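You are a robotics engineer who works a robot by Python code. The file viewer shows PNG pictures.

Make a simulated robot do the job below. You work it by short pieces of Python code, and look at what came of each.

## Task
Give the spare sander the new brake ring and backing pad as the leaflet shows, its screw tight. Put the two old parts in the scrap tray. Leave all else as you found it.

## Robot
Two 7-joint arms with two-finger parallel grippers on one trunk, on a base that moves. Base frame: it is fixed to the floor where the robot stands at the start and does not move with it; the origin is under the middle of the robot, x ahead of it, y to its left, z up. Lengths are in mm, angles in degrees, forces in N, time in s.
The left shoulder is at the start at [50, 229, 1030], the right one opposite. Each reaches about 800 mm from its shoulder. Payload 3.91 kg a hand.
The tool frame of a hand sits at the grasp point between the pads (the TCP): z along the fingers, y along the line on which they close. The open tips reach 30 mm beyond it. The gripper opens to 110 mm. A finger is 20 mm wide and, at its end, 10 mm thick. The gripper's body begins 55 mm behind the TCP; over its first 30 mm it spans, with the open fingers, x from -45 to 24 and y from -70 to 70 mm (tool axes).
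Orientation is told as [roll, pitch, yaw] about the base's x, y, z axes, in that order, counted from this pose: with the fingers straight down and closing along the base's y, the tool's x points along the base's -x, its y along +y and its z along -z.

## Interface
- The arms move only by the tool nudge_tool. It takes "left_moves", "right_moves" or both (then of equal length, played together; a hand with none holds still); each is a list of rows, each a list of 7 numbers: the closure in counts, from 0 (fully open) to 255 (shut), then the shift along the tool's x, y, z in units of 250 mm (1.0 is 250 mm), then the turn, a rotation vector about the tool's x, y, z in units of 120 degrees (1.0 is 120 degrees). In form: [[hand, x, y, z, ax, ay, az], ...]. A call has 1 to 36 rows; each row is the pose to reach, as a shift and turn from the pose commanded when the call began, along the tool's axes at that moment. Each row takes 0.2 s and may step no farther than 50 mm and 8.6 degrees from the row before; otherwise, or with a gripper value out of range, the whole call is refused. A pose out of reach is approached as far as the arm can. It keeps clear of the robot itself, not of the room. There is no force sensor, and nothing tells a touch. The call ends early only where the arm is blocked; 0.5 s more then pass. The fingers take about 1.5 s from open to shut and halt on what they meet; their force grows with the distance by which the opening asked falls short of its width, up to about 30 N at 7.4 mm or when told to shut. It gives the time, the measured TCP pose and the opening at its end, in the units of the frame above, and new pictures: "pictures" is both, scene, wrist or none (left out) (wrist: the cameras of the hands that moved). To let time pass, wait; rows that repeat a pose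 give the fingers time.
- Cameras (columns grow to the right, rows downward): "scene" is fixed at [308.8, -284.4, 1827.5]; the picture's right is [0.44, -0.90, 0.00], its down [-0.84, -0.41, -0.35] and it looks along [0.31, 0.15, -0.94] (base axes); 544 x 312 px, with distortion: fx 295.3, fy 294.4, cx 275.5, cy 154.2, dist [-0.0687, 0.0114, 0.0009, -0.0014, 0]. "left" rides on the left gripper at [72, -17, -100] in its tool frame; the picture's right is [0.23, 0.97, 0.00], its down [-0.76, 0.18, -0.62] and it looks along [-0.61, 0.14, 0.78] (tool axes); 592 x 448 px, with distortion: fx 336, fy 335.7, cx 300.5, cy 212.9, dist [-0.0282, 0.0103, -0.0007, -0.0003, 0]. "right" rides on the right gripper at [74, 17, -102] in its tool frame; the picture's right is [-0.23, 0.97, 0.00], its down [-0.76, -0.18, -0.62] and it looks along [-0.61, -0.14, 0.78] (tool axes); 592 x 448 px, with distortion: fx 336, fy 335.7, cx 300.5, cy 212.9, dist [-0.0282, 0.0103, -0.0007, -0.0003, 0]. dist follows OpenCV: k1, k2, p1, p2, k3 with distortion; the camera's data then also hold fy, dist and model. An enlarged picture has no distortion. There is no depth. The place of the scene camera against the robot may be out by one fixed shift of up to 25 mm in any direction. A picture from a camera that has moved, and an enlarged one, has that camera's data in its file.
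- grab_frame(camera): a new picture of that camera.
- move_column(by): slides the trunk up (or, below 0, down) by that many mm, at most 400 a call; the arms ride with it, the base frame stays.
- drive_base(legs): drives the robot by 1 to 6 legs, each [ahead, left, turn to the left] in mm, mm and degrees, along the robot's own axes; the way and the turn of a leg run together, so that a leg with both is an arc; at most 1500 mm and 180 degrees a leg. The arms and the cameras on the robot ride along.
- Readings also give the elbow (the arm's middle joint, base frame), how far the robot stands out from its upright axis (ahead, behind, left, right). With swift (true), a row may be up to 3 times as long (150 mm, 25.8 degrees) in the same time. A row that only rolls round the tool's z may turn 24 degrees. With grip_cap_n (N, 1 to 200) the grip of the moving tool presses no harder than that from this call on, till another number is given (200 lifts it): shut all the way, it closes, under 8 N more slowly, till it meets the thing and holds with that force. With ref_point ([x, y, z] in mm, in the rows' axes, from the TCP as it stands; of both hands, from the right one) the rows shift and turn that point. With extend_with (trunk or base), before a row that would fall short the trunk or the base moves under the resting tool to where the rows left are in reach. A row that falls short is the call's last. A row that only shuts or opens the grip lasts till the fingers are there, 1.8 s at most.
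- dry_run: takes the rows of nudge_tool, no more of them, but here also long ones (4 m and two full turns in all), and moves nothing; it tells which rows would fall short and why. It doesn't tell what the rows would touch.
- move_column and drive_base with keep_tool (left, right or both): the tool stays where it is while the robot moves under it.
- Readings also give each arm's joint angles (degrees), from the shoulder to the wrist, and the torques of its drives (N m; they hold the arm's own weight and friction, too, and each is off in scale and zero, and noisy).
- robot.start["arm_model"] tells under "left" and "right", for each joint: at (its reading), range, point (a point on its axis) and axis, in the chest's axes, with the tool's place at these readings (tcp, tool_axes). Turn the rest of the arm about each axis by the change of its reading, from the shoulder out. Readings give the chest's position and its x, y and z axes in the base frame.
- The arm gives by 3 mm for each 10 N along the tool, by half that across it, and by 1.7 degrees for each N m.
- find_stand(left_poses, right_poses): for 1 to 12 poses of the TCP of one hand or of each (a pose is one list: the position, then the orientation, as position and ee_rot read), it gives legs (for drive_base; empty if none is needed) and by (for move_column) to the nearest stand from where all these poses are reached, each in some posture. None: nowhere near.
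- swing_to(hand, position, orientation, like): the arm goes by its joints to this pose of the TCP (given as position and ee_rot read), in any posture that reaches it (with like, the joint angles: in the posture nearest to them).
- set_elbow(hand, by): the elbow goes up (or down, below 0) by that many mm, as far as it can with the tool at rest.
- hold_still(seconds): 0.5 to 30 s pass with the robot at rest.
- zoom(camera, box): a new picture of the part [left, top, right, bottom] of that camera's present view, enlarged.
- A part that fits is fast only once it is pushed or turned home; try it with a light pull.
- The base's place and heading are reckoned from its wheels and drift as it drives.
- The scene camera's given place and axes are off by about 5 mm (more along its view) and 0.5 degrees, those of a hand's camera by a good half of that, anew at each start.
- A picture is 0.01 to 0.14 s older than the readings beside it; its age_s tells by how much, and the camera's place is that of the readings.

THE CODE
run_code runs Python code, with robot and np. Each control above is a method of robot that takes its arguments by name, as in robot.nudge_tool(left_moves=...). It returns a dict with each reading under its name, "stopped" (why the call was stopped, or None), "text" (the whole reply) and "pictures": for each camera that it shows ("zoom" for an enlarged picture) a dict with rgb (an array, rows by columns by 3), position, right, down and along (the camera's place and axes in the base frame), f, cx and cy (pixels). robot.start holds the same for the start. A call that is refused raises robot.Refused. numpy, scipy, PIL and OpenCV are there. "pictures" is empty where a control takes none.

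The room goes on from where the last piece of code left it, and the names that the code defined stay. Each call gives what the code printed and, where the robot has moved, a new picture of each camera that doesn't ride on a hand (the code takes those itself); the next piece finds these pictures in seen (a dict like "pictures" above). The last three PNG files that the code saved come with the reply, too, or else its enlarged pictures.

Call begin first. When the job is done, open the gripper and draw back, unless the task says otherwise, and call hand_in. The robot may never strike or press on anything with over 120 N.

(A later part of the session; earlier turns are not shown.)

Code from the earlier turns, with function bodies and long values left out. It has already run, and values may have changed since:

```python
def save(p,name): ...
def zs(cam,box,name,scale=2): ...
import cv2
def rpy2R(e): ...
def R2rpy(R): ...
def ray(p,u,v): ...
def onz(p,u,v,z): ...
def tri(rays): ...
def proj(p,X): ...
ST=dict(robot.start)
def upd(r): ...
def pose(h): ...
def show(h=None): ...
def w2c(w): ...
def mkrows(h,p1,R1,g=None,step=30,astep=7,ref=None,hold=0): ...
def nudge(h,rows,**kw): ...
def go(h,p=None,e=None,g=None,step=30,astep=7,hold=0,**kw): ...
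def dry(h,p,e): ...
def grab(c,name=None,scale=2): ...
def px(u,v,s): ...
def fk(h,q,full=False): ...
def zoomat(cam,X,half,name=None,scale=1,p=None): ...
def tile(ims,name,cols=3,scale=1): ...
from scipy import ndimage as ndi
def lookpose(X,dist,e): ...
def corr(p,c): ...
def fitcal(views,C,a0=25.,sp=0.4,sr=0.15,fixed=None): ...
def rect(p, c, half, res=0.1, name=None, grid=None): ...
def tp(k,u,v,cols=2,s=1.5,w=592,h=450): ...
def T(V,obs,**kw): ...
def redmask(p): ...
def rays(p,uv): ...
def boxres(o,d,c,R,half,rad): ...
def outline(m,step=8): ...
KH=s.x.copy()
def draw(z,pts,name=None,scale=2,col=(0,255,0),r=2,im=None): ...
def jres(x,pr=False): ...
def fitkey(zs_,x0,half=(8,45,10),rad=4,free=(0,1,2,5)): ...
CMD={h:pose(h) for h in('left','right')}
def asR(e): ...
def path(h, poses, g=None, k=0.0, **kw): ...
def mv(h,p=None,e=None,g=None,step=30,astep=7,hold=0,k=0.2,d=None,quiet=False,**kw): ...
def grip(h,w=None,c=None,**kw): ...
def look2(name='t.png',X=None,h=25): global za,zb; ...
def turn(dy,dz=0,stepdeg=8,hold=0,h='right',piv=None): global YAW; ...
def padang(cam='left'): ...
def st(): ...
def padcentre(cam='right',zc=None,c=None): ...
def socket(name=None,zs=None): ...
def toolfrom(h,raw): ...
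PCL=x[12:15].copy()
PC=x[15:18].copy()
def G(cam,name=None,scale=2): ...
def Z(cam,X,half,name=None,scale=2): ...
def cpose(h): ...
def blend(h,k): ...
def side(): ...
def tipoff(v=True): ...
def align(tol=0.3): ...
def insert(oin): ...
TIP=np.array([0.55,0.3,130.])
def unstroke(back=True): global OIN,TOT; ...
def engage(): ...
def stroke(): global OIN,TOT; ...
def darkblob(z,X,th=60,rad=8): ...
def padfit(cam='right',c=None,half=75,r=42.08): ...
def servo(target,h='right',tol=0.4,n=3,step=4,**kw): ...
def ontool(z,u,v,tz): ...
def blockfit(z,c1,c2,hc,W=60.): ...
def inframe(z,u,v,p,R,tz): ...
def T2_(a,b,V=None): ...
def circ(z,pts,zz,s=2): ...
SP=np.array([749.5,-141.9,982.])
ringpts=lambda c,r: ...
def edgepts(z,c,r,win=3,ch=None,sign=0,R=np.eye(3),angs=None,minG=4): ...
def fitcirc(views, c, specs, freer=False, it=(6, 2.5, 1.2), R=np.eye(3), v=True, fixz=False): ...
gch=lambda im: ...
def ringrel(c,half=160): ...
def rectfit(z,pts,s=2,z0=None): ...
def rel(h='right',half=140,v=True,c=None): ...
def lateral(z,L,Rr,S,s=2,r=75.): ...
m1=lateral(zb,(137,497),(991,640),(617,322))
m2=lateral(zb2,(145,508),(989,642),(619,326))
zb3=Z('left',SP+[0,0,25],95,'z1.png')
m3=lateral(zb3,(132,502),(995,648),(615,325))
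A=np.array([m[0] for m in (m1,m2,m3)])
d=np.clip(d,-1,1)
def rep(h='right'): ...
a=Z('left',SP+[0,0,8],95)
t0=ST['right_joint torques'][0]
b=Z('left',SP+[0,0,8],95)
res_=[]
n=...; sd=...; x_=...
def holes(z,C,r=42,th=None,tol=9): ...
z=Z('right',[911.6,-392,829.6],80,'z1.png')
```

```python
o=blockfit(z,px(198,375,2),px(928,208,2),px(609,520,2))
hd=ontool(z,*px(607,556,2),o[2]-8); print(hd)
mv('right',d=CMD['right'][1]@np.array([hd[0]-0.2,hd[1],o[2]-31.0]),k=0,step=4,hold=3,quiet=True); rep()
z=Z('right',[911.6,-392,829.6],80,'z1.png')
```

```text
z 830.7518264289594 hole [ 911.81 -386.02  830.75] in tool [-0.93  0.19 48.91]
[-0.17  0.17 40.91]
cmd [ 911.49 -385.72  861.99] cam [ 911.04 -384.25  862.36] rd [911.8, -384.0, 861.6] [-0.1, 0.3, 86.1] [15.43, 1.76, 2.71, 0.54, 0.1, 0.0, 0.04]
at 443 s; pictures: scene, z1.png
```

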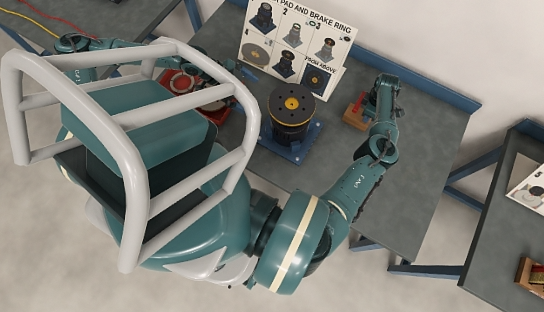

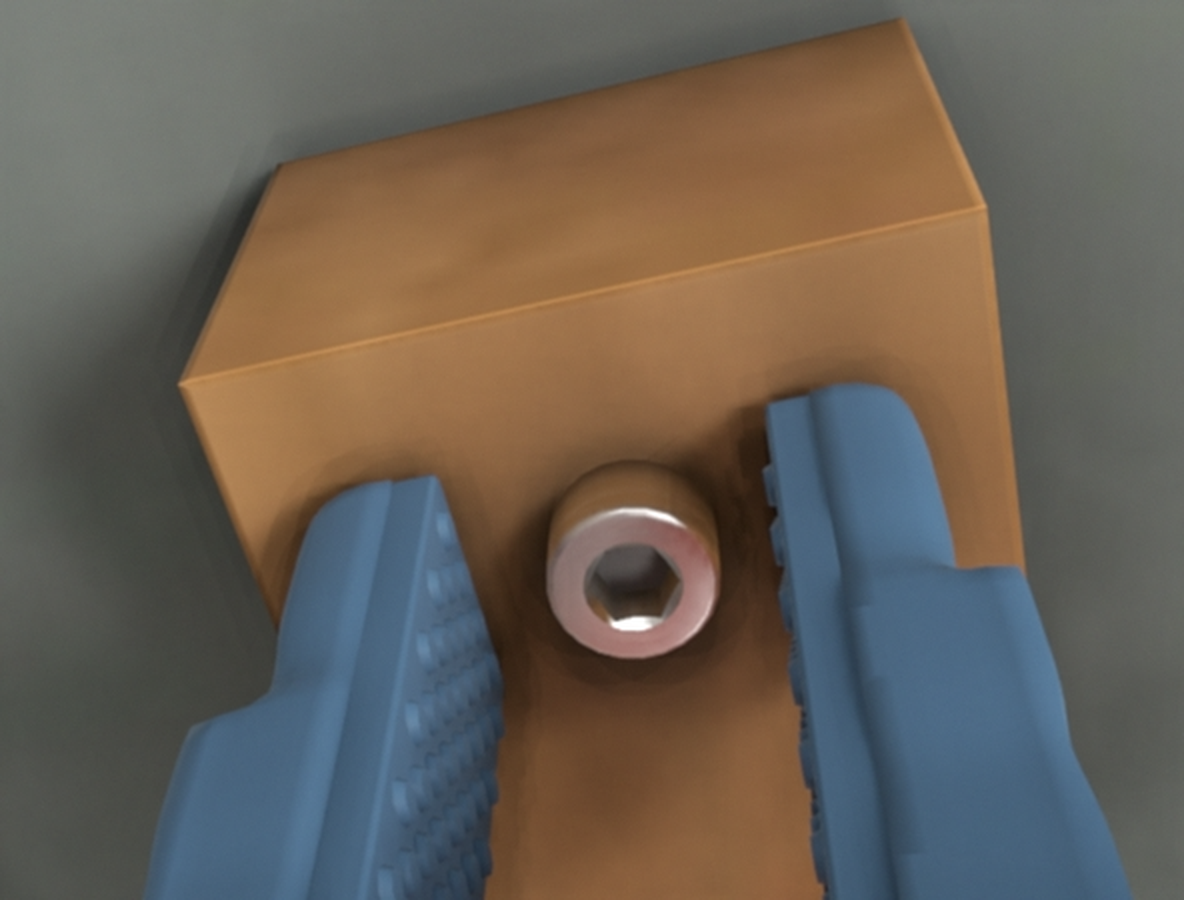

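```python
o=blockfit(z,px(178,385,2),px(988,205,2),px(633,540,2)); hd=ontool(z,*px(633,587,2),o[2]-8); print(hd)
mv('right',d=CMD['right'][1]@np.array([np.clip(hd[0]-0.2,-1,1),np.clip(hd[1],-1,1),np.clip(o[2]-30.6,-1,1.2)]),k=0,hold=3,quiet=True); rep()
grip('right',w=16.5); grip('right',c=255,grip_cap_n=20); upd(robot.hold_still(seconds=0.5))
mv('right',d=[0,0,26],k=0,step=4,hold=2,quiet=True); rep(); a=Z('right',[911.6,-388,845],60)
mv('right',d=[0,-5,70],k=0.3,step=15)
mv('right',[880,-380,1085],[0,0,86],k=0.3)
mv('right',[PC[0],PC[1],1085],[0,0,86],k=0.4)
mv('right',[PC[0],PC[1],1059],[0,0,86],k=0.3,step=10,hold=3); o=rel(); show('right')
za=Z('right',PC+[0,0,12],45,'z1.png'); zb=Z('left',PCL+[0,0,16],38,'z2.png'); tile([a],'t.png',1)
```

```text
z 831.2218830106651 hole [ 910.55 -384.76  831.22] in tool [ 0.38  0.54 31.14]
[ 0.85  0.61 23.14]
cmd [ 910.83 -386.33  861.45] cam [ 911.63 -387.01  862.14] rd [912.3, -386.7, 861.0] [-0.1, 0.3, 86.1] [15.36, 1.25, 2.62, 0.72, 0.11, 0.0, 0.03]
right width 16.6
right width 12.3
cmd [ 910.83 -386.33  887.45] cam [ 910.63 -386.62  888.07] rd [911.7, -386.2, 886.6] [-0.1, 0.3, 86.0] [15.66, 1.07, 3.23, 0.15, 0.1, -0.02, 0.02]
mv: off by [ 2.37 -1.07 -0.45] 0.1
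mv: off by [ 2.21 -0.57  0.6 ] 0.2
 pad in tool [ 0.08  0.19 55.36] n 4 sd 0.06 ang 26.0 rpy [ 0.05 -0.01 86.13]
right p [748.5, -142.4, 1058.3] r [0.1, 0.0, 86.2] w 12.3 q [80.7, 21.0, -81.0, 95.2, 81.9, -96.3, -12.8] tq [12.58, 0.25, 5.88, 0.5, 0.05, 0.07, 0.09] elb [643.9, -422.9, 1218.4] t 454.8
at 455 s; pictures: scene, z1.png, z2.png, t.png
```

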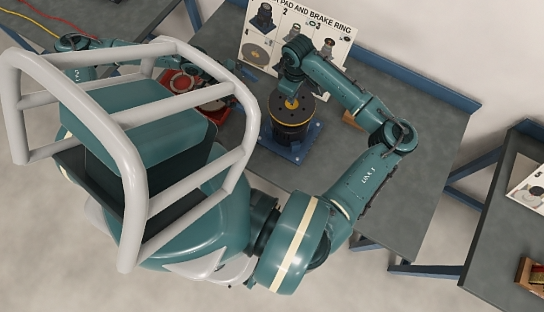

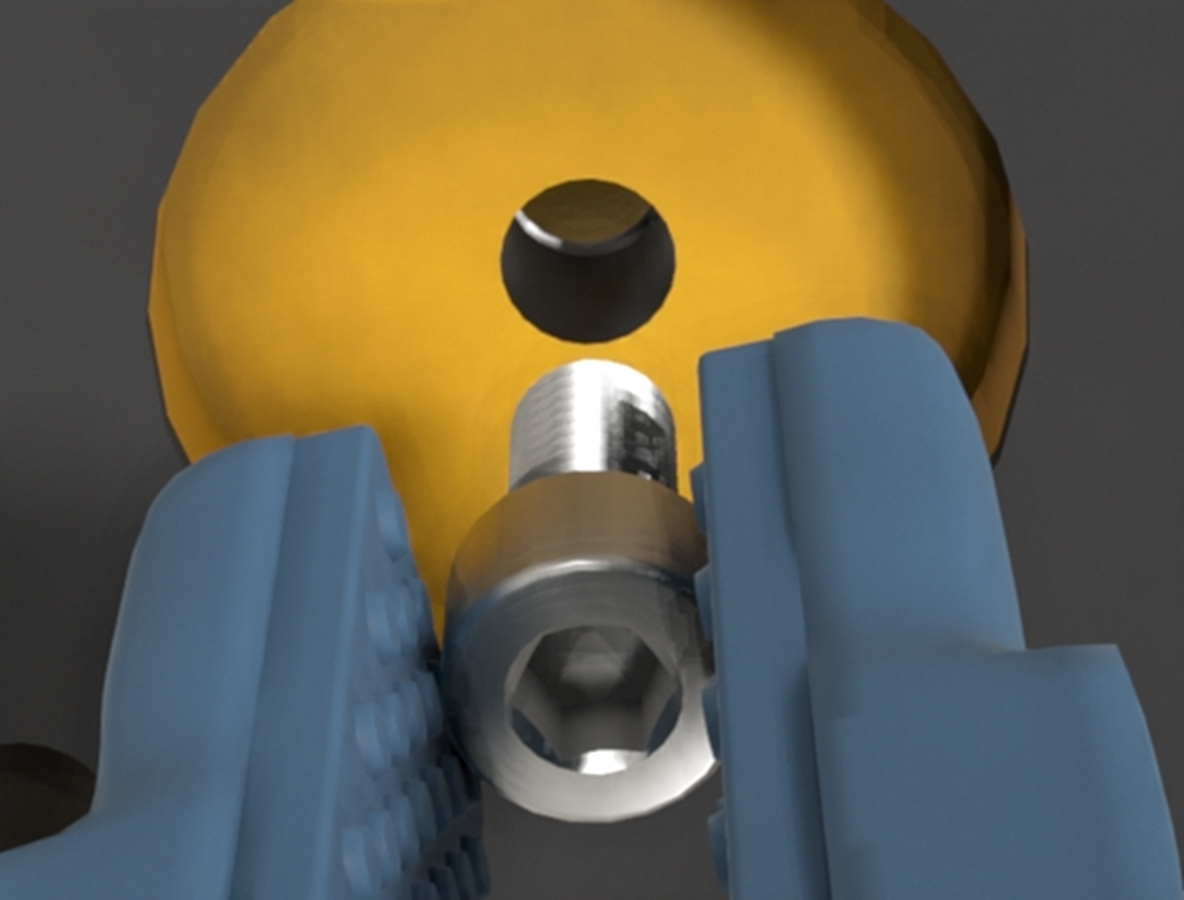

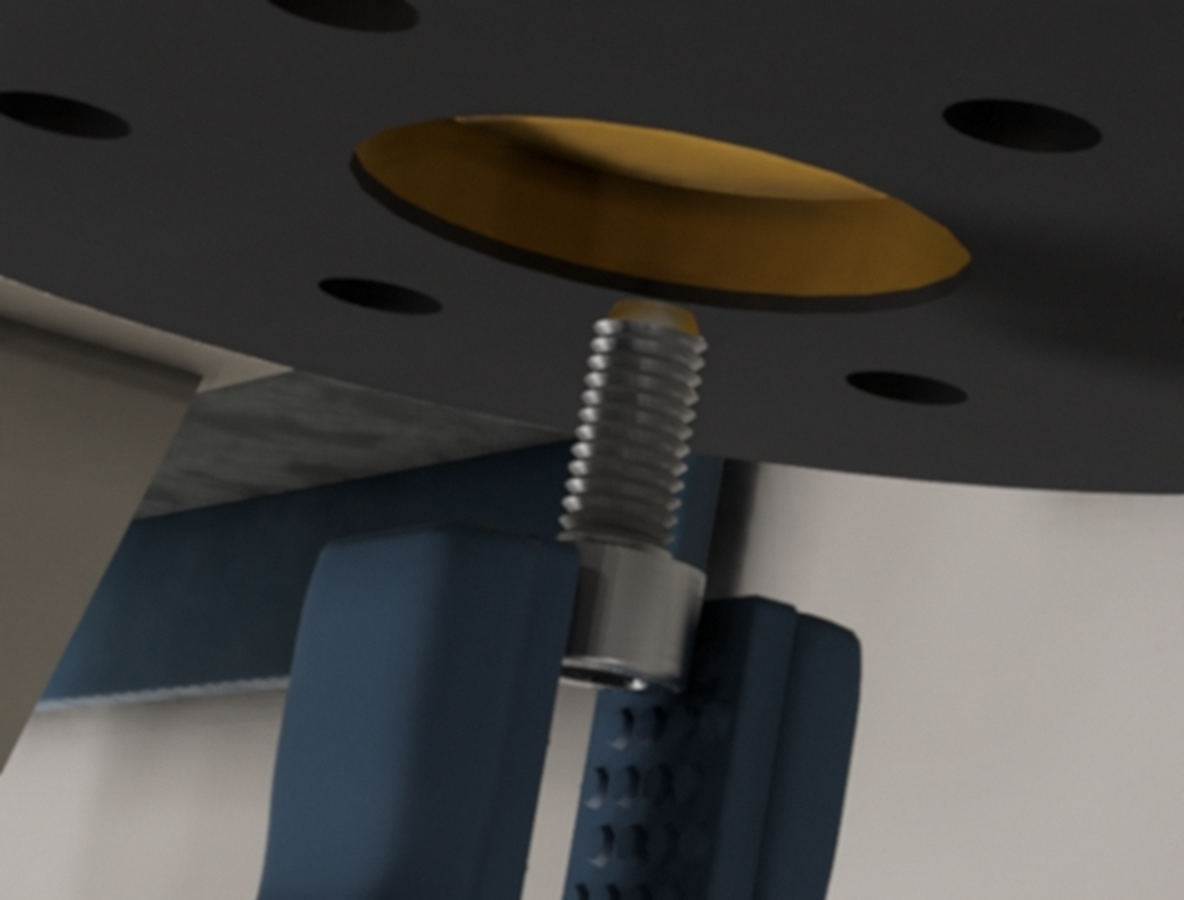

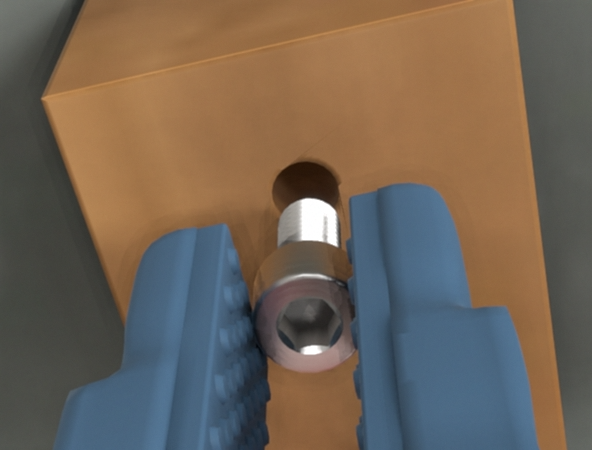

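```python
hd=ontool(za,*px(594,699,2),22.3); tp_=ontool(za,*px(593,436,2),46.7); hl=ontool(za,*px(588,260,2),o[2]+9); print(hd,tp_,hl,o)
SX=tp_[:2]-(hl[:2]-o[:2])*0.5
o=servo([SX[0],SX[1],42.5],n=2,tol=0.45)
a=Z('right',PC+[0,0,0],45)
o=servo([SX[0],SX[1],35],n=1,step=1.5); rep()
b=Z('right',PC+[0,0,0],45); c=Z('left',PCL+[0,0,10],38); tile([a,b,c],'t.png',3)
```

```text
[-0.96  0.18 22.3 ] [-1.13  0.17 46.7 ] [-0.03  0.2  64.36] [ 0.08  0.19 55.36]
 pad in tool [ 0.08  0.19 55.35] n 4 sd 0.06 ang 26.0 rpy [ 0.05 -0.01 86.13]
 pad in tool [-1.39  0.19 42.31] n 4 sd 0.06 ang 25.9 rpy [ 0.05 -0.12 86.1 ]
 pad in tool [-1.39  0.19 42.31] n 4 sd 0.05 ang 25.9 rpy [ 0.05 -0.12 86.1 ]
 pad in tool [-1.44  0.07 34.87] n 4 sd 0.06 ang 25.9 rpy [ 0.09 -0.11 86.03]
cmd [ 748.4  -144.39 1038.92] cam [ 748.64 -145.05 1038.12] rd [749.5, -142.9, 1038.5] [0.1, 0.0, 86.2] [13.29, 0.16, 5.86, 0.45, 0.12, 0.01, 0.06]
at 458 s; pictures: scene, t.png
```

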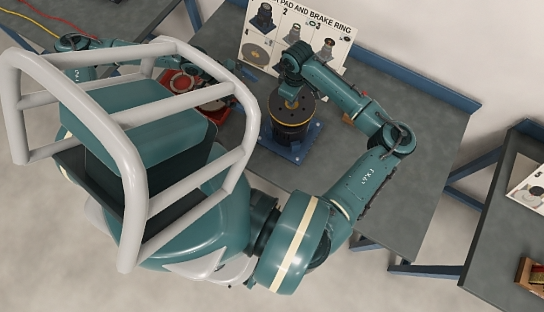

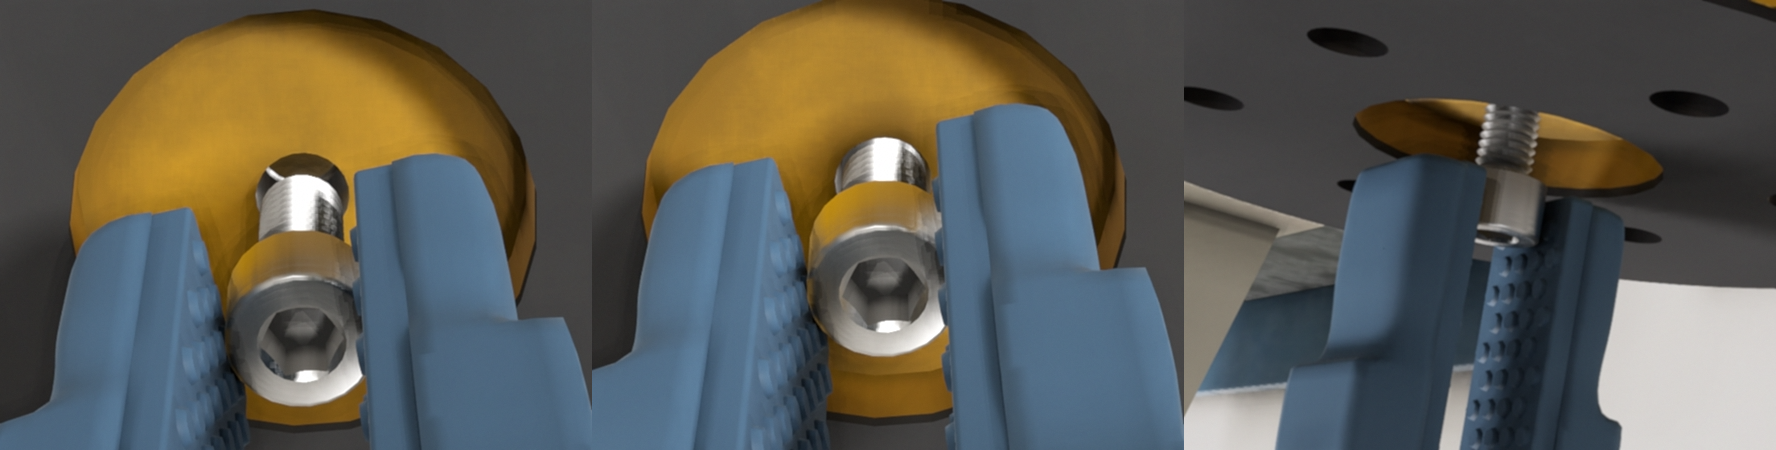

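```python
t0=ST['right_joint torques'][0]
for dz in (3,2.5,1.5,1,1,0.8):
    mv('right',d=[0,0,-dz],k=0,step=1.5,hold=3,quiet=True); o=rel(); rep()
    if ST['right_joint torques'][0]<t0-1.5: break
b=Z('right',PC+[0,0,0],45); c=Z('left',PCL+[0,0,10],38); tile([b,c],'t.png',2,1.5)
```

```text
pad in tool [-1.43  0.23 32.57] n 4 sd 0.07 ang 26.0 rpy [ 0.12 -0.1  86.15]
cmd [ 748.4  -144.39 1035.92] cam [ 748.43 -145.42 1035.39] rd [749.1, -144.3, 1036.2] [0.1, 0.0, 86.2] [12.73, -0.41, 5.8, 0.39, 0.16, -0.01, 0.04]
 pad in tool [-0.47 -0.26 29.88] n 4 sd 0.08 ang 26.0 rpy [ 0.06 -0.13 86.2 ]
cmd [ 748.4  -144.39 1033.42] cam [ 747.88 -143.85 1032.96] rd [748.5, -143.9, 1032.0] [0.1, 0.0, 86.2] [12.87, -0.14, 5.97, 0.62, 0.16, 0.0, 0.05]
 pad in tool [-1.42  0.33 27.8 ] n 4 sd 0.08 ang 25.9 rpy [-0.   -0.05 86.07]
cmd [ 748.4  -144.39 1031.92] cam [ 748.54 -144.15 1030.66] rd [750.4, -144.2, 1031.3] [0.0, 0.0, 86.2] [12.7, 0.18, 5.92, 0.3, 0.16, -0.03, 0.06]
 pad in tool [-1.38  0.25 27.89] n 4 sd 0.1 ang 25.9 rpy [ 0.01 -0.05 86.07]
cmd [ 748.4  -144.39 1030.92] cam [ 748.52 -144.05 1030.76] rd [750.4, -144.1, 1031.3] [0.1, 0.0, 86.2] [12.97, -0.12, 5.87, 0.46, 0.12, 0.0, 0.06]
 pad in tool [-1.24  0.2  26.66] n 4 sd 0.1 ang 26.0 rpy [-0.01 -0.1  86.16]
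cmd [ 748.4  -144.39 1029.92] cam [ 747.24 -144.03 1030.93] rd [749.0, -145.0, 1030.4] [0.0, 0.0, 86.2] [12.83, -0.13, 5.76, 0.43, 0.05, 0.0, 0.05]
 pad in tool [-1.24  0.19 26.63] n 4 sd 0.1 ang 26.0 rpy [-0.03 -0.1  86.16]
cmd [ 748.4  -144.39 1029.12] cam [ 747.28 -144.02 1030.94] rd [749.0, -145.0, 1030.4] [0.0, 0.0, 86.2] [11.92, 0.07, 4.91, 0.36, 0.15, 0.05, 0.04]
at 464 s; pictures: scene, t.png
```

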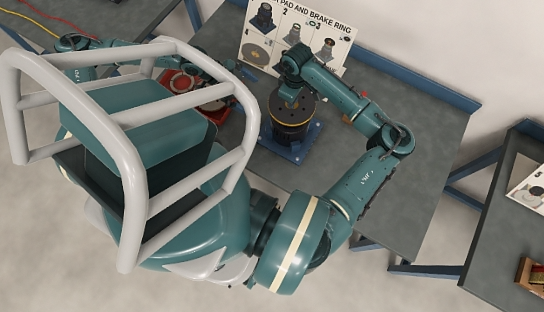

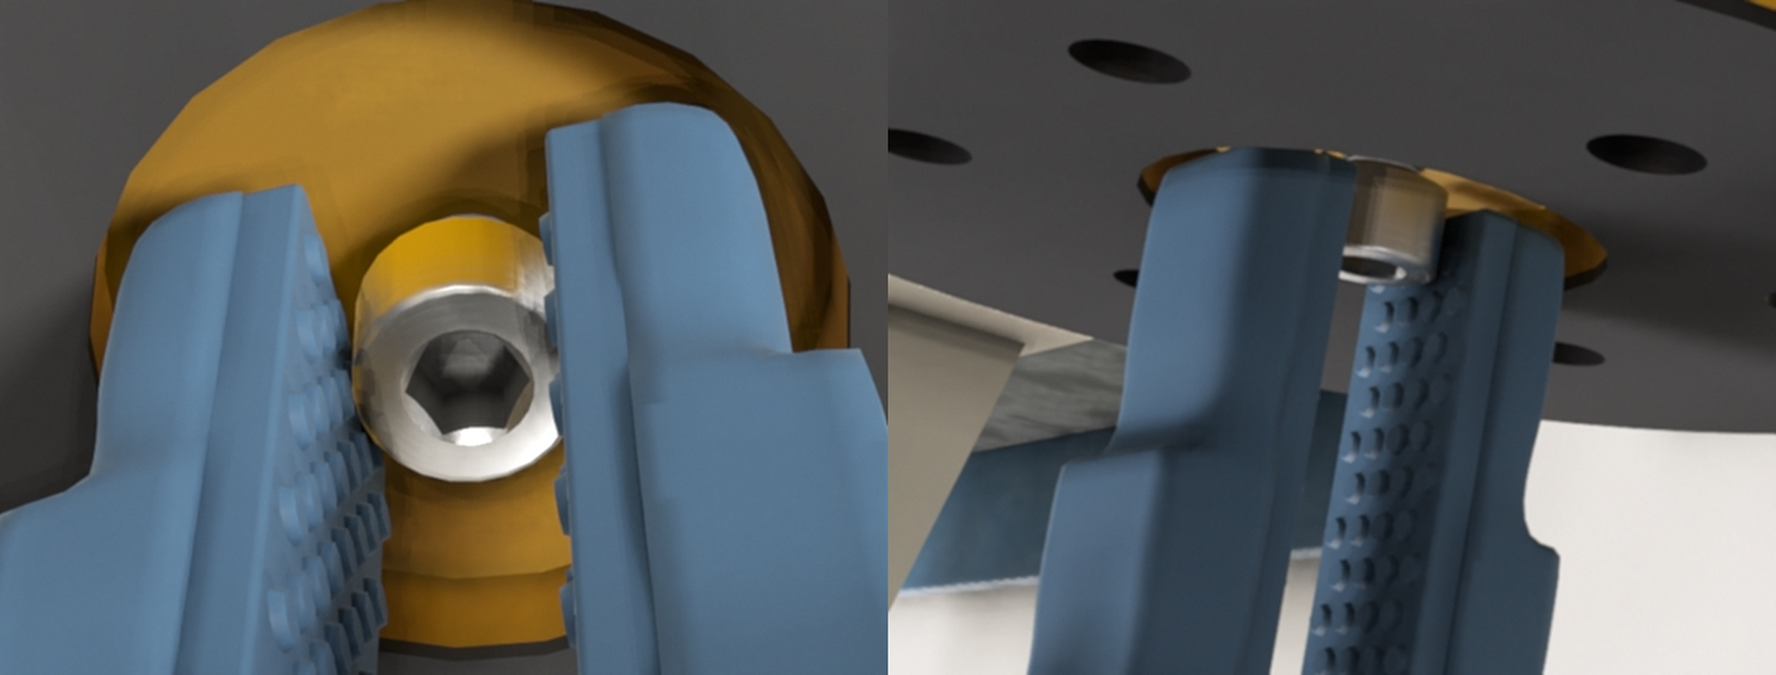

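```python
mv('left',[693,3,1048],[0,-42,-68],k=0.3,hold=2,quiet=True)
a=Z('left',PCL+[0,0,8],30)
YAW=86.
for i in range(3):
    turn(-50,dz=-0.2,stepdeg=8,piv=np.array([-1.2,0.2,30]),hold=2); rel(); rep()
b=Z('left',PCL+[0,0,8],30); c=Z('right',PC,45); tile([a,b,c],'t.png',3)
```

```text
pad in tool [-0.96  0.48 26.32] n 5 sd 0.1 ang 26.0 rpy [-0.08 -0.03 36.12]
cmd [ 747.43 -144.06 1028.92] cam [ 748.33 -144.1  1029.96] rd [748.7, -141.7, 1030.3] [-0.1, -0.1, 36.1] [11.28, -0.39, 4.84, 0.34, 0.13, -0.02, 0.07]
 pad in tool [-0.69  0.47 26.2 ] n 4 sd 0.09 ang 25.9 rpy [  0.03   0.07 -14.26]
cmd [ 747.06 -143.09 1028.72] cam [ 748.23 -142.12 1029.1 ] rd [748.2, -141.9, 1029.7] [-0.2, 0.0, -14.2] [11.42, -0.57, 4.82, 0.7, 0.24, -0.05, 0.1]
 pad in tool [-0.48  0.24 26.05] n 4 sd 0.09 ang 25.9 rpy [ -0.06  -0.08 -64.29]
cmd [ 747.56 -142.19 1028.52] cam [ 748.85 -142.53 1029.93] rd [749.2, -139.8, 1030.1] [0.0, 0.0, -64.2] [10.81, -0.5, 4.84, 1.01, 0.27, -0.1, 0.09]
at 470 s; pictures: scene, t.png
```

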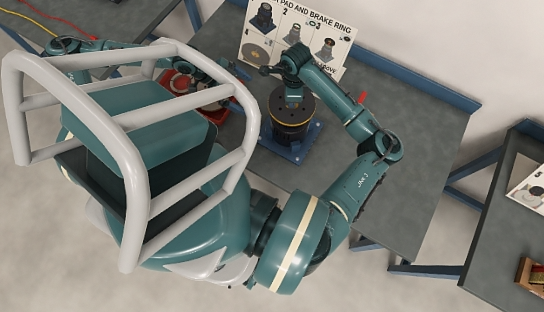

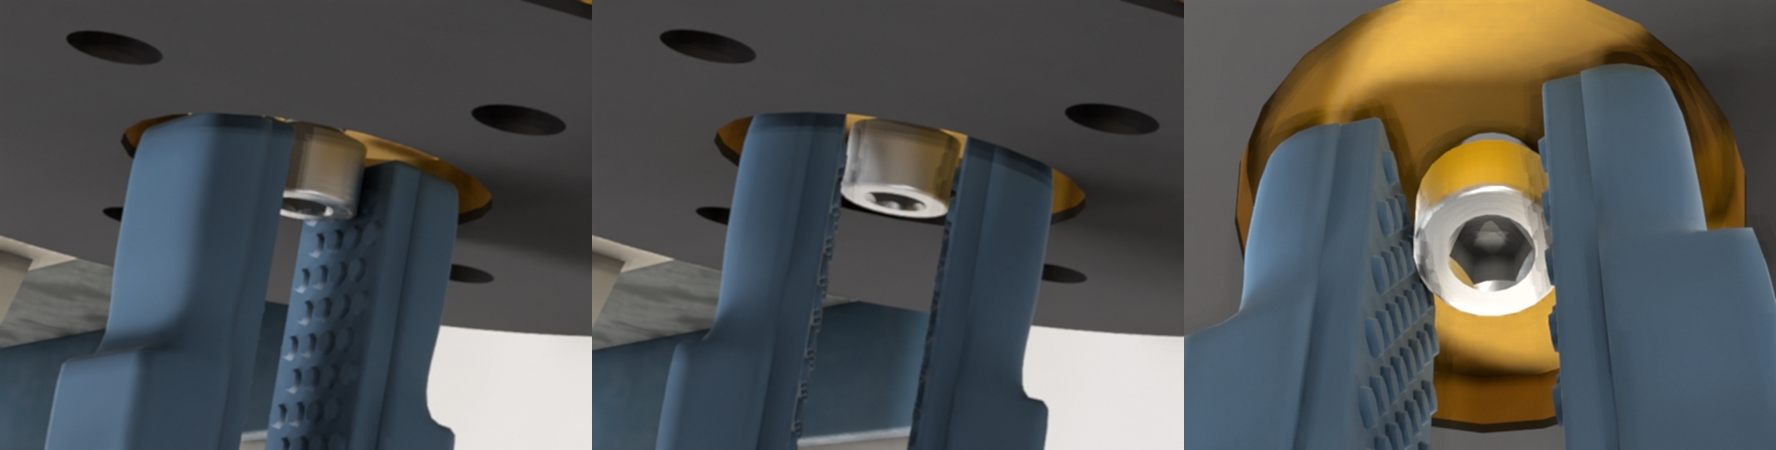

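```python
mv('right',d=[0,0,3],k=0,step=1,hold=3,quiet=True); rel(); rep()
mv('right',d=[0,0,-1.6],k=0,hold=2,quiet=True)
grip('right',w=16.3,grip_cap_n=200)
mv('right',d=[0,0,12],k=0,step=3); mv('right',d=[0,0,35],k=0.3,step=12); grip('right',c=0)
mv('right',[PC[0],PC[1],1085],[0,0,0],k=0.3,astep=8)
mv('right',lookpose(PC,80,[0,18,30]),[0,18,30],k=0.3,hold=3)
x_,n,sd,z=padfit('right',half=110); print(x_,n,sd)
zsck=Z('right',PC,37); rect(zsck,x_[:3]+[0,0,3.5],10,0.025,'z2.png',grid=5)
```

```text
pad in tool [-0.46  0.22 26.04] n 4 sd 0.08 ang 25.9 rpy [ -0.12  -0.06 -64.12]
cmd [ 747.56 -142.19 1031.52] cam [ 748.86 -142.48 1029.91] rd [749.3, -139.8, 1030.1] [-0.1, -0.1, -64.1] [14.6, -0.41, 7.21, 1.71, 0.06, -0.04, 0.05]
right width 16.6
right width 109.7
mv: off by [ 0.28  2.07 -1.06] 0.3
[ 747.87 -143.29 1002.82   26.12] 6 0.09485581811028951
at 481 s; pictures: scene, z2.png
```

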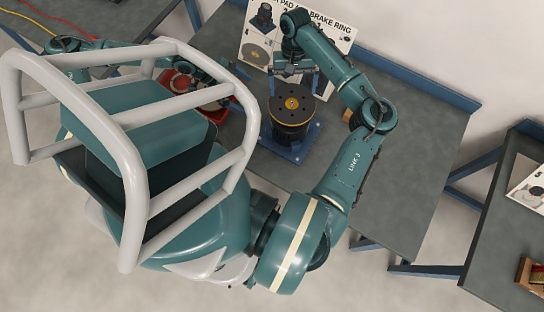

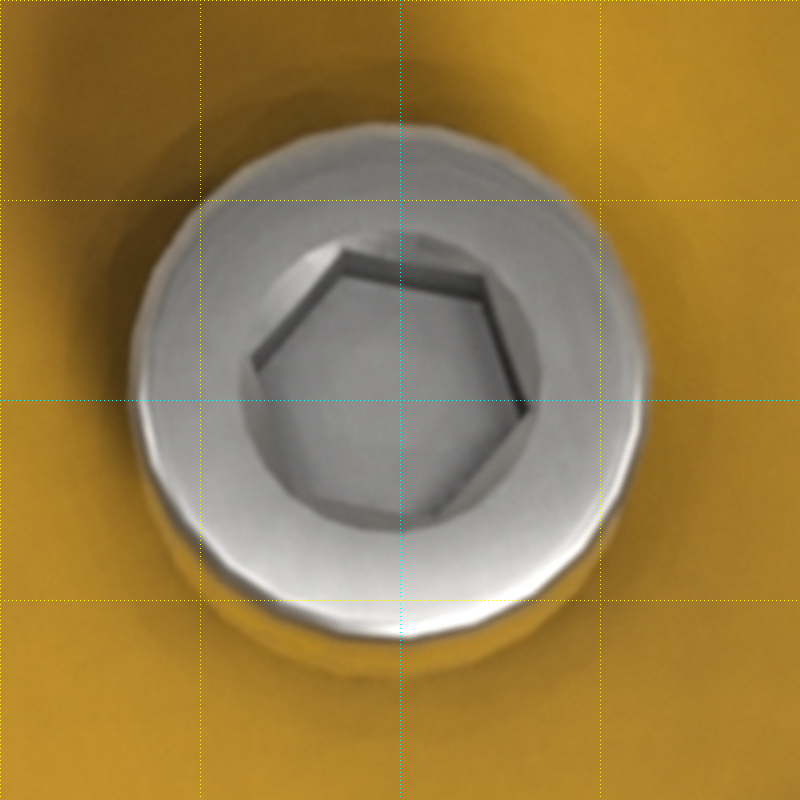

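```python
mv('right',[800,-250,1090],[0,0,50],k=0.3)
mv('right',[900,-335,1030],[0,0,86],k=0.3)
mv('right',[915.8,-336,960],[0,0,86],k=0.4,hold=3,step=20); show('right')
zA=Z('right',KH[:3]-[0,0,15],130,'z1.png'); kx=fitkey([zA],[916,-336,901,0,0,86],half=(9,45,10),rad=4)
for hf,rad in [((9,45,9),3),((9,45,9),4),((9,45,10),4),((9,45,10),5)]: fitkey([zA],[916,-336,901,0,0,86],half=hf,rad=rad)
```

```text
right p [915.7, -335.0, 960.3] r [-0.2, 0.1, 85.7] w 109.7 q [75.3, 23.6, -80.9, 47.3, 77.8, -83.0, -62.0] tq [15.34, 1.43, 4.2, 0.71, 0.08, 0.08, 0.06] elb [635.3, -438.9, 1188.9] t 485.0
[ 915.84 -335.51  898.05    0.      0.     85.76] 0.3019928497890912 -0.1172374447133751
[ 915.89 -335.38  897.83    0.      0.     85.8 ] 0.29879563939917075 -0.05274430948004551
[ 915.78 -336.58  900.59    0.      0.     85.8 ] 0.17551186758085635 -0.017778316215029608
[ 915.84 -335.51  898.05    0.      0.     85.76] 0.3019928497890912 -0.1172374447133751
[ 915.72 -336.59  900.57    0.      0.     85.8 ] 0.14388828261722747 -0.05067963646232183
at 485 s; pictures: scene, z1.png
```

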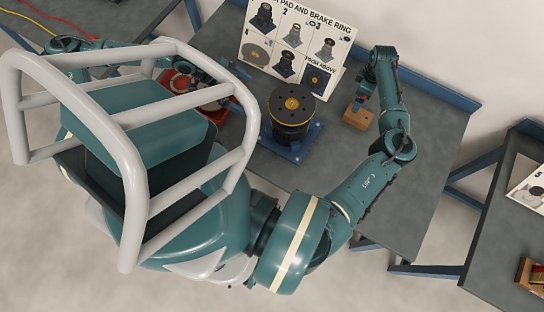

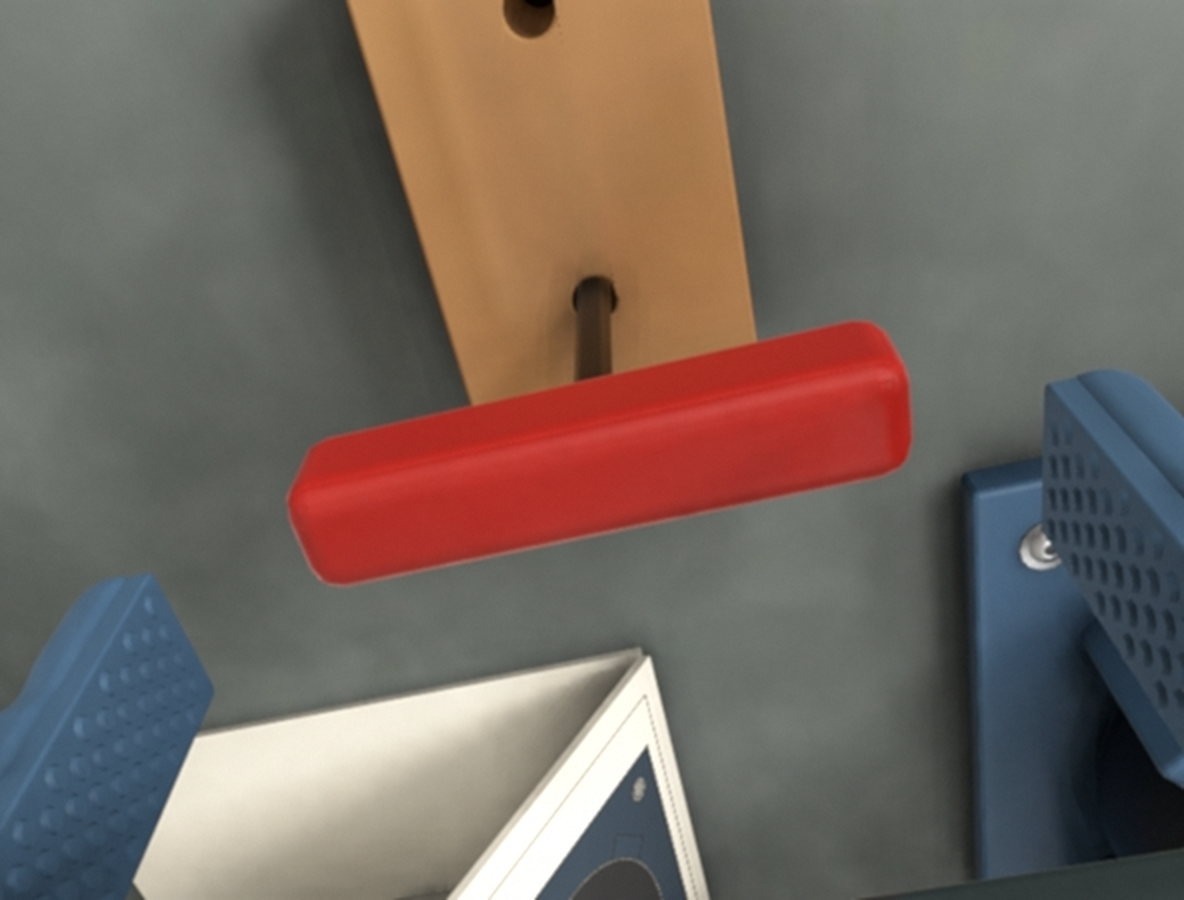

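```python
kx=fitkey([zA],[916,-336,901,0,0,86],half=(9,45,9.5),rad=4.5); p,R=zA['tool']; o=R.T@(kx[:3]-p); print(o)
mv('right',d=CMD['right'][1]@(o-[0,0,15]),k=0,step=10,hold=3,quiet=True); rep()
z=Z('right',kx[:3],150); k2=fitkey([z],kx,half=(9,45,9.5),rad=4.5); p,R=z['tool']; o=R.T@(k2[:3]-p); print(o)
if np.linalg.norm(o-[0,0,15])<3.5:
    mv('right',d=CMD['right'][1]@(o-[0,0,15])*0.8,k=0,hold=3,quiet=True)
    grip('right',w=92.5); grip('right',c=255); upd(robot.hold_still(seconds=0.5)); rep()
    KEY2=(CMD['right'][0].copy(),CMD['right'][1].copy())
    z=Z('right',kx[:3],150); k2=fitkey([z],kx,half=(9,45,9.5),rad=4.5); p,R=z['tool']; print(R.T@(k2[:3]-p))
    mv('right',d=[0,0,25],k=0,step=7,quiet=True); mv('right',d=[0,0,45],k=0,step=10,hold=2,quiet=True)
    p,R=cpose('right'); z=Z('right',p+R@TIP,40); draw(z,[p+R@TIP],'z1.png')
```

```text
[ 915.75 -336.56  900.53    0.      0.     85.8 ] 0.14814343786540096 -0.030112694081842476
[-0.94  0.13 60.69]
cmd [ 915.72 -335.64  914.8 ] cam [ 913.43 -334.95  915.2 ] rd [914.8, -334.7, 914.6] [-0.2, 0.1, 85.7] [15.97, 1.44, 3.68, 0.64, 0.13, 0.0, 0.05]
[ 914.47 -335.4   901.91    0.      0.     85.8 ] 0.2012698999064055 -0.0021815488785810913
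[ 0.34 -1.01 13.3 ]
right width 92.9
right width 89.3
cmd [ 916.51 -335.96  916.17] cam [ 915.78 -336.47  916.71] rd [917.6, -334.5, 917.6] [-0.3, 0.1, 85.7] [15.64, 0.93, 3.69, 0.4, 0.12, 0.0, 0.05]
[ 916.1  -336.86  900.92    0.      0.     85.81] 0.3217006946561101 0.0016704996821166284
[ 0.3  -0.28 15.79]
at 493 s; pictures: scene, z1.png
```

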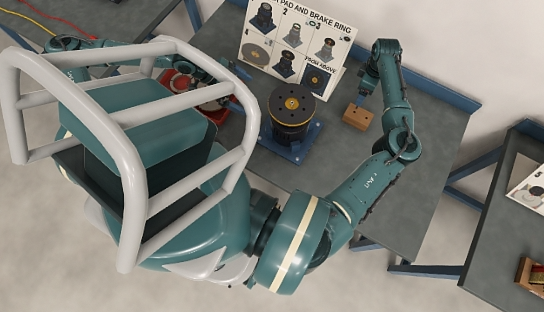

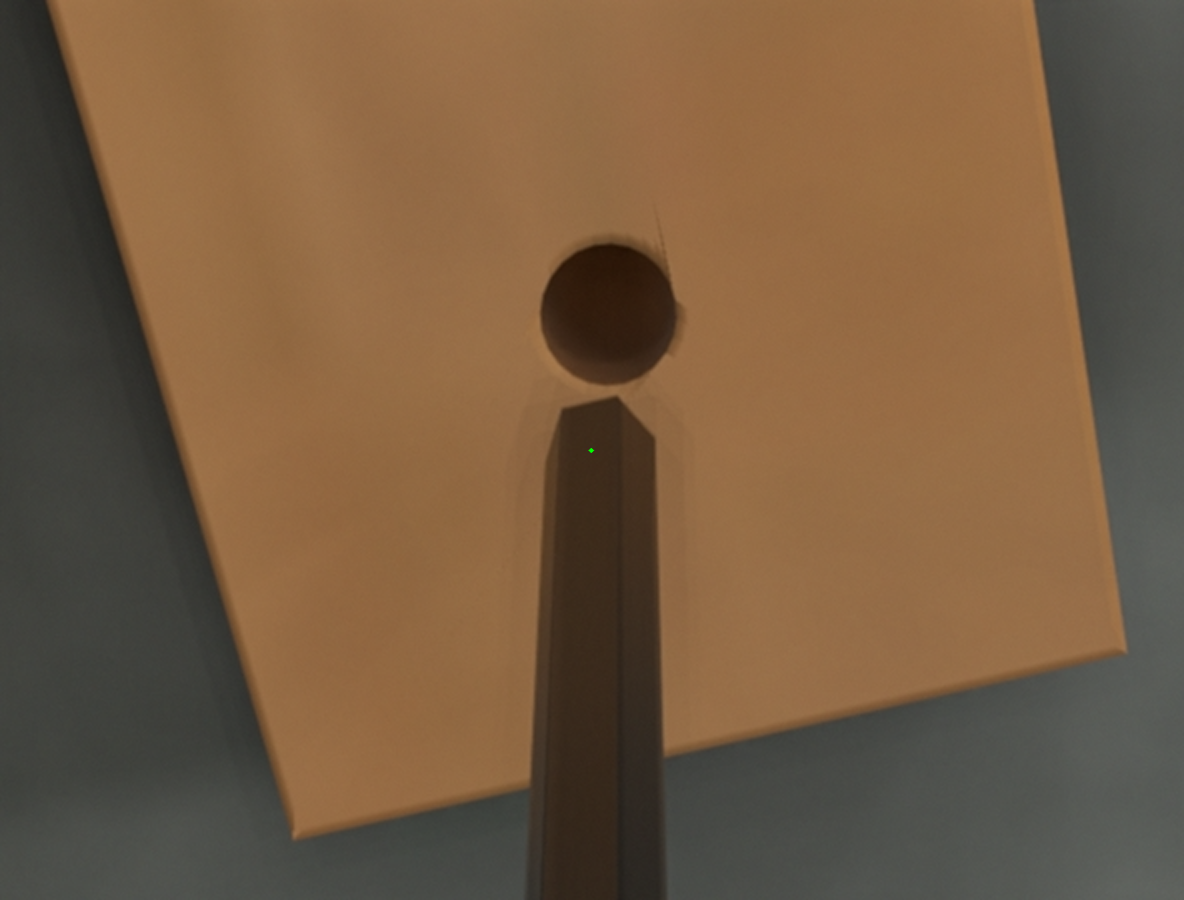

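```python
t_=ontool(z,*px(600.5,447,2),130.3); print(t_); TIP=t_.copy()
mv('right',[880,-330,1180],[0,0,86],k=0.3)
mv('left',[700,-18,1042],[0,-42,-68],k=0.3,quiet=True)
mv('right',[PC[0],PC[1],1175],[0,0,150],k=0.4)
R=rpy2R([0,0,229.7]); mv('right',PC+[0,0,3.5+12]-R@TIP,R,k=0.5,hold=3,astep=8); YAW=229.7; show('right')
o=tipoff(); look2(X=PC+[0,0,5],h=28)
```

```text
[  0.5    0.88 130.3 ]
mv: off by [2.1  2.14 0.33] 0.4
right p [749.6, -141.0, 1149.3] r [0.2, -0.3, -130.3] w 89.5 q [92.5, 20.2, -80.0, 93.6, 93.0, -101.0, -155.5] tq [13.26, -0.06, 5.91, -0.63, 0.12, 0.02, 0.1] elb [648.8, -418.4, 1281.0] t 500.4
 pad in tool [  0.67   0.54 145.41] n 4 sd 0.05 ang 26.1 yaw -130.2
at 500 s; pictures: scene, t.png
```

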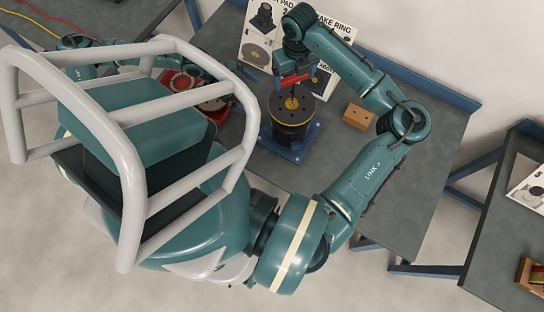

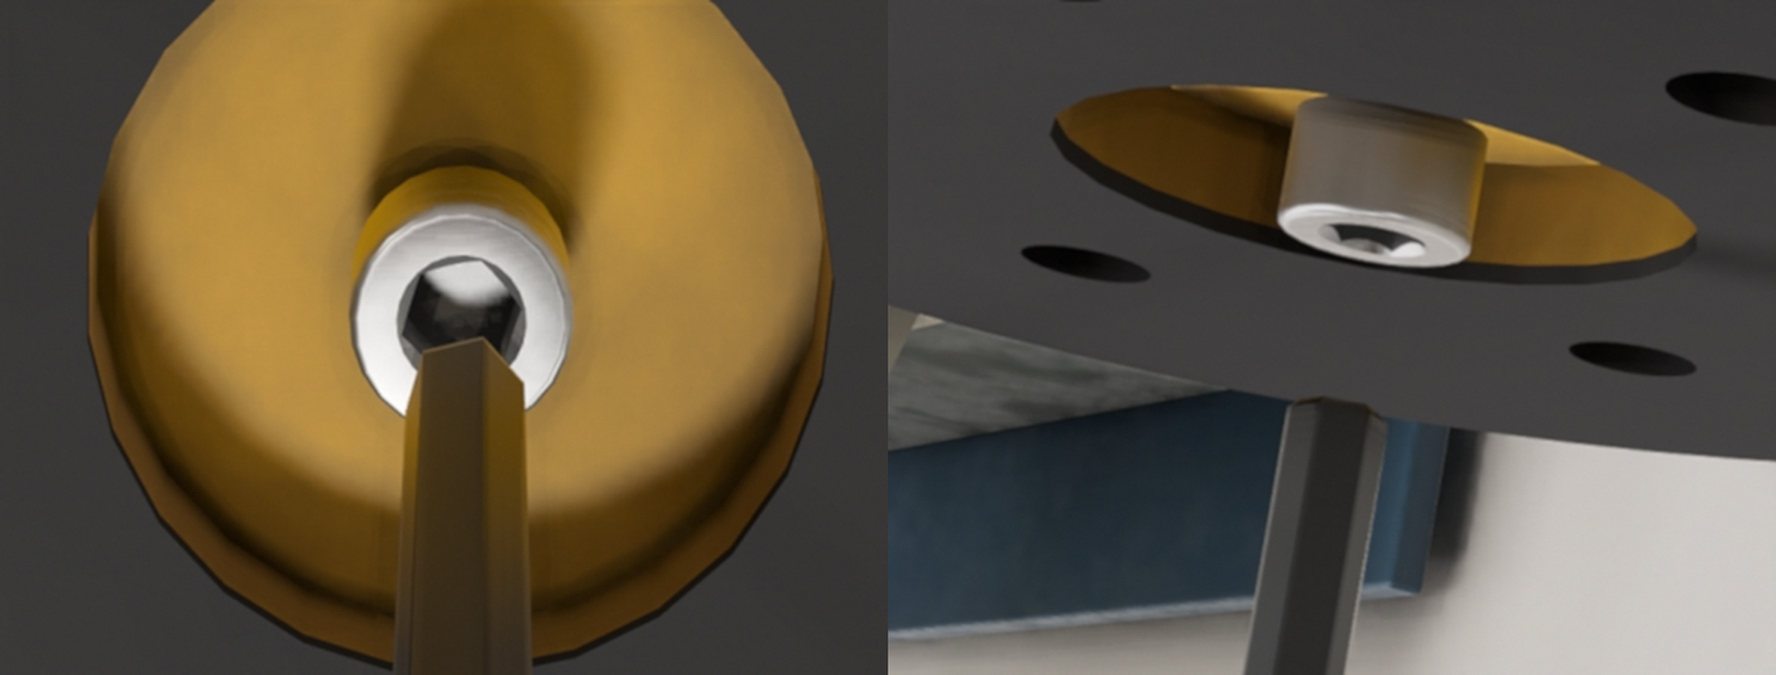

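```python
S,e1=tri([ray(za,*tp(0,462,319)),ray(zb,*tp(1,1374,239))]); K,e2=tri([ray(za,*tp(0,465,394)),ray(zb,*tp(1,1336,413))])
p,R=za['tool']; d=R.T@(K-S); print(K-S,e1,e2,'tool',d,'tip by pad frame',o+d-[0,0,3.5])
TIP=np.array([o[0]+d[0],o[1]+d[1],130.3]); print(TIP)
mv('right',d=[*(S-K)[:2],-8.3],k=0,step=4,hold=3,quiet=True)
print(align(0.45)); OIN=129.0
z0=insert(OIN); st(); look2(X=PC+[0,0,3])
```

```text
[-0.33 -0.35 12.22] [0.7466580859075453, 0.7466580859074722] [0.6719873075961975, 0.6719873075963623] tool [ -0.52   0.02 -12.21] tip by pad frame [  0.15   0.56 129.7 ]
[  0.15   0.56 130.3 ]
 pad in tool [  0.41   0.7  137.76] n 4 sd 0.04 ang 26.1 yaw -130.2
True
 pad in tool [  0.29   0.63 128.89] n 4 sd 0.05 ang 26.0 yaw -130.4
inserted; expected 129.0
230 [0.2, -0.3, -130.4] q7 -155.4 tq 11.9 0.06 89.5 [748.6, -141.8, 1132.2] cmd [ 748.14 -143.   1130.16]
at 503 s; pictures: scene, t.png
```

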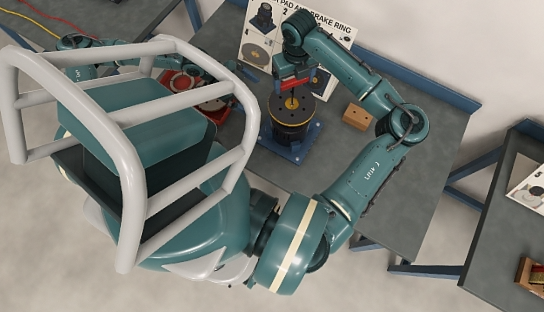

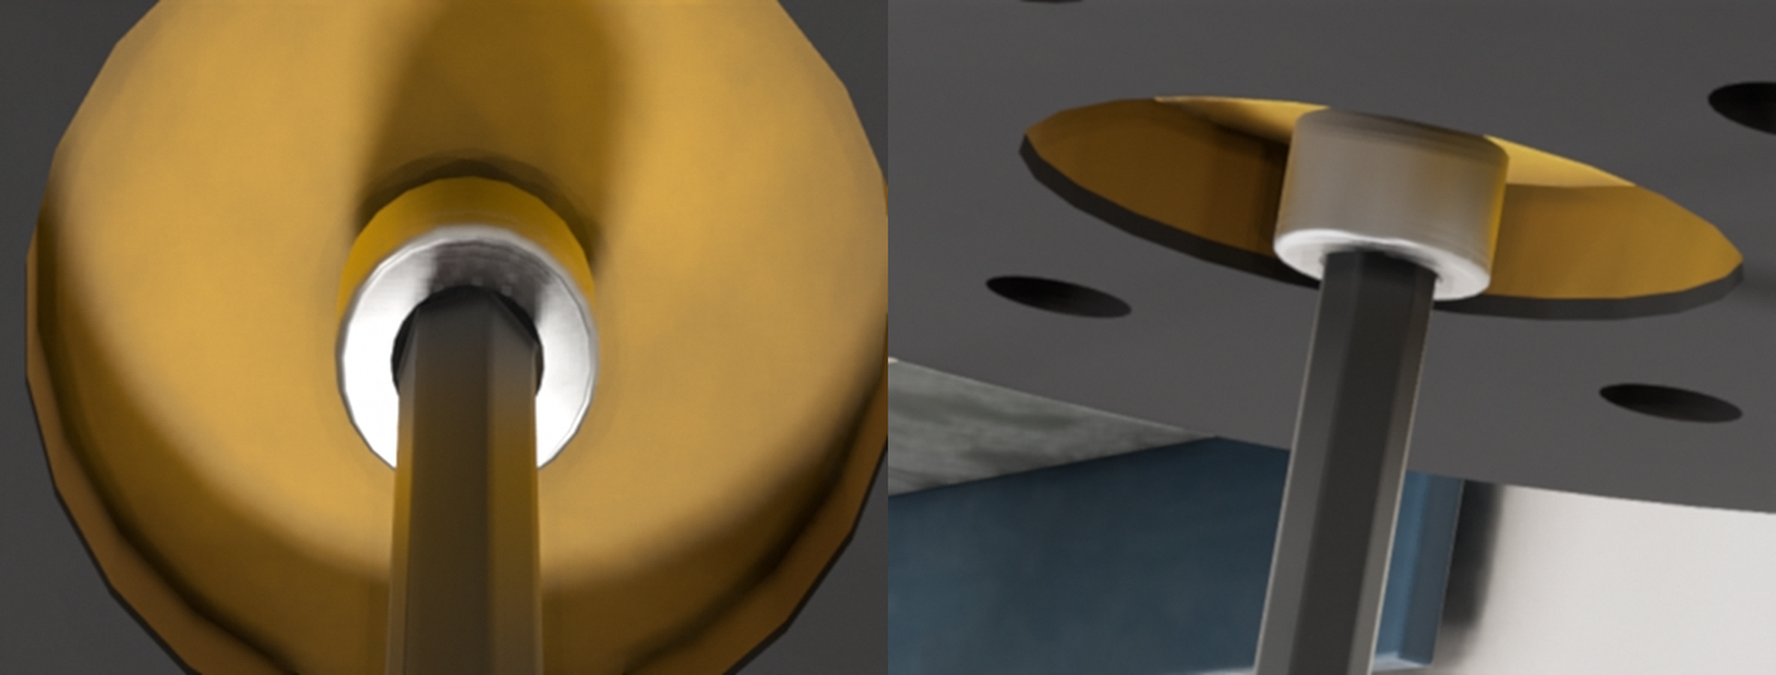

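```python
TIP=np.array([0.27,0.6,130.3]); OIN=z0; ims=[]; TIN=150
def out_and_back(ang=301):
    turn(2); mv('right',d=[0,0,9],step=3,k=0,quiet=True,hold=2); turn(ang,stepdeg=20,hold=2)
def enter():
    if not align(0.5): print('no align'); return None
    z0=insert(OIN)
    if z0>OIN+0.8: print('not in'); return None
    return z0
for i in range(3):
    turn(-303 if i else -302,dz=-1.04,stepdeg=12,hold=2); TIN+=300; z1=tipoff()[2]; st(); ims.append(side()); print('TIN',TIN,'sank',OIN-z1)
    if OIN-z1<0.6: break
    OIN=z1; out_and_back()
    if enter() is None: break
    ims.append(side())
tile(ims,'t.png',3)
```

```text
pad in tool [  0.61   0.41 127.92] n 4 sd 0.11 ang 26.2 yaw -72.4
-72 [0.2, -0.1, -72.5] q7 146.5 tq 10.92 0.02 89.5 [747.8, -142.8, 1130.9] cmd [ 748.03 -143.8  1129.12]
TIN 450 sank 0.9675688397156534
 pad in tool [ -0.44   0.99 135.27] n 4 sd 0.06 ang 26.0 yaw -129.4
 pad in tool [  0.94   0.66 135.36] n 4 sd 0.04 ang 26.0 yaw -129.6
 pad in tool [ -0.34   1.08 134.99] n 4 sd 0.06 ang 26.1 yaw -129.5
 pad in tool [  0.03   0.18 134.81] n 4 sd 0.06 ang 26.0 yaw -129.6
 pad in tool [  0.29   0.61 127.88] n 4 sd 0.05 ang 26.0 yaw -129.6
inserted; expected 127.92
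 pad in tool [  0.63   0.36 126.94] n 4 sd 0.12 ang 25.9 yaw -72.4
-72 [0.1, 0.0, -72.4] q7 146.3 tq 11.51 0.06 89.5 [748.2, -142.8, 1130.1] cmd [ 748.31 -144.78 1129.  ]
TIN 750 sank 0.9849551199994835
 pad in tool [  0.53  -0.01 134.88] n 5 sd 0.27 ang 26.1 yaw -129.1
 pad in tool [ -0.02   0.76 134.7 ] n 4 sd 0.07 ang 26.1 yaw -129.3
 pad in tool [  0.33   0.58 126.84] n 4 sd 0.05 ang 26.1 yaw -129.3
inserted; expected 126.94
 pad in tool [  0.66   0.35 125.8 ] n 4 sd 0.11 ang 26.1 yaw -72.4
-72 [0.0, 0.1, -72.4] q7 145.1 tq 12.06 0.03 89.5 [749.7, -142.1, 1129.0] cmd [ 748.03 -144.26 1128.  ]
TIN 1050 sank 1.130728195412459
 pad in tool [  0.95   0.18 133.82] n 4 sd 0.03 ang 26.1 yaw -129.3
 pad in tool [ -0.31   0.78 134.42] n 4 sd 0.07 ang 26.0 yaw -129.5
 pad in tool [  1.03   0.19 134.34] n 4 sd 0.04 ang 26.1 yaw -129.5
 pad in tool [ -0.46   0.76 134.08] n 4 sd 0.04 ang 26.0 yaw -129.6
no align
at 548 s; pictures: scene, t.png
```

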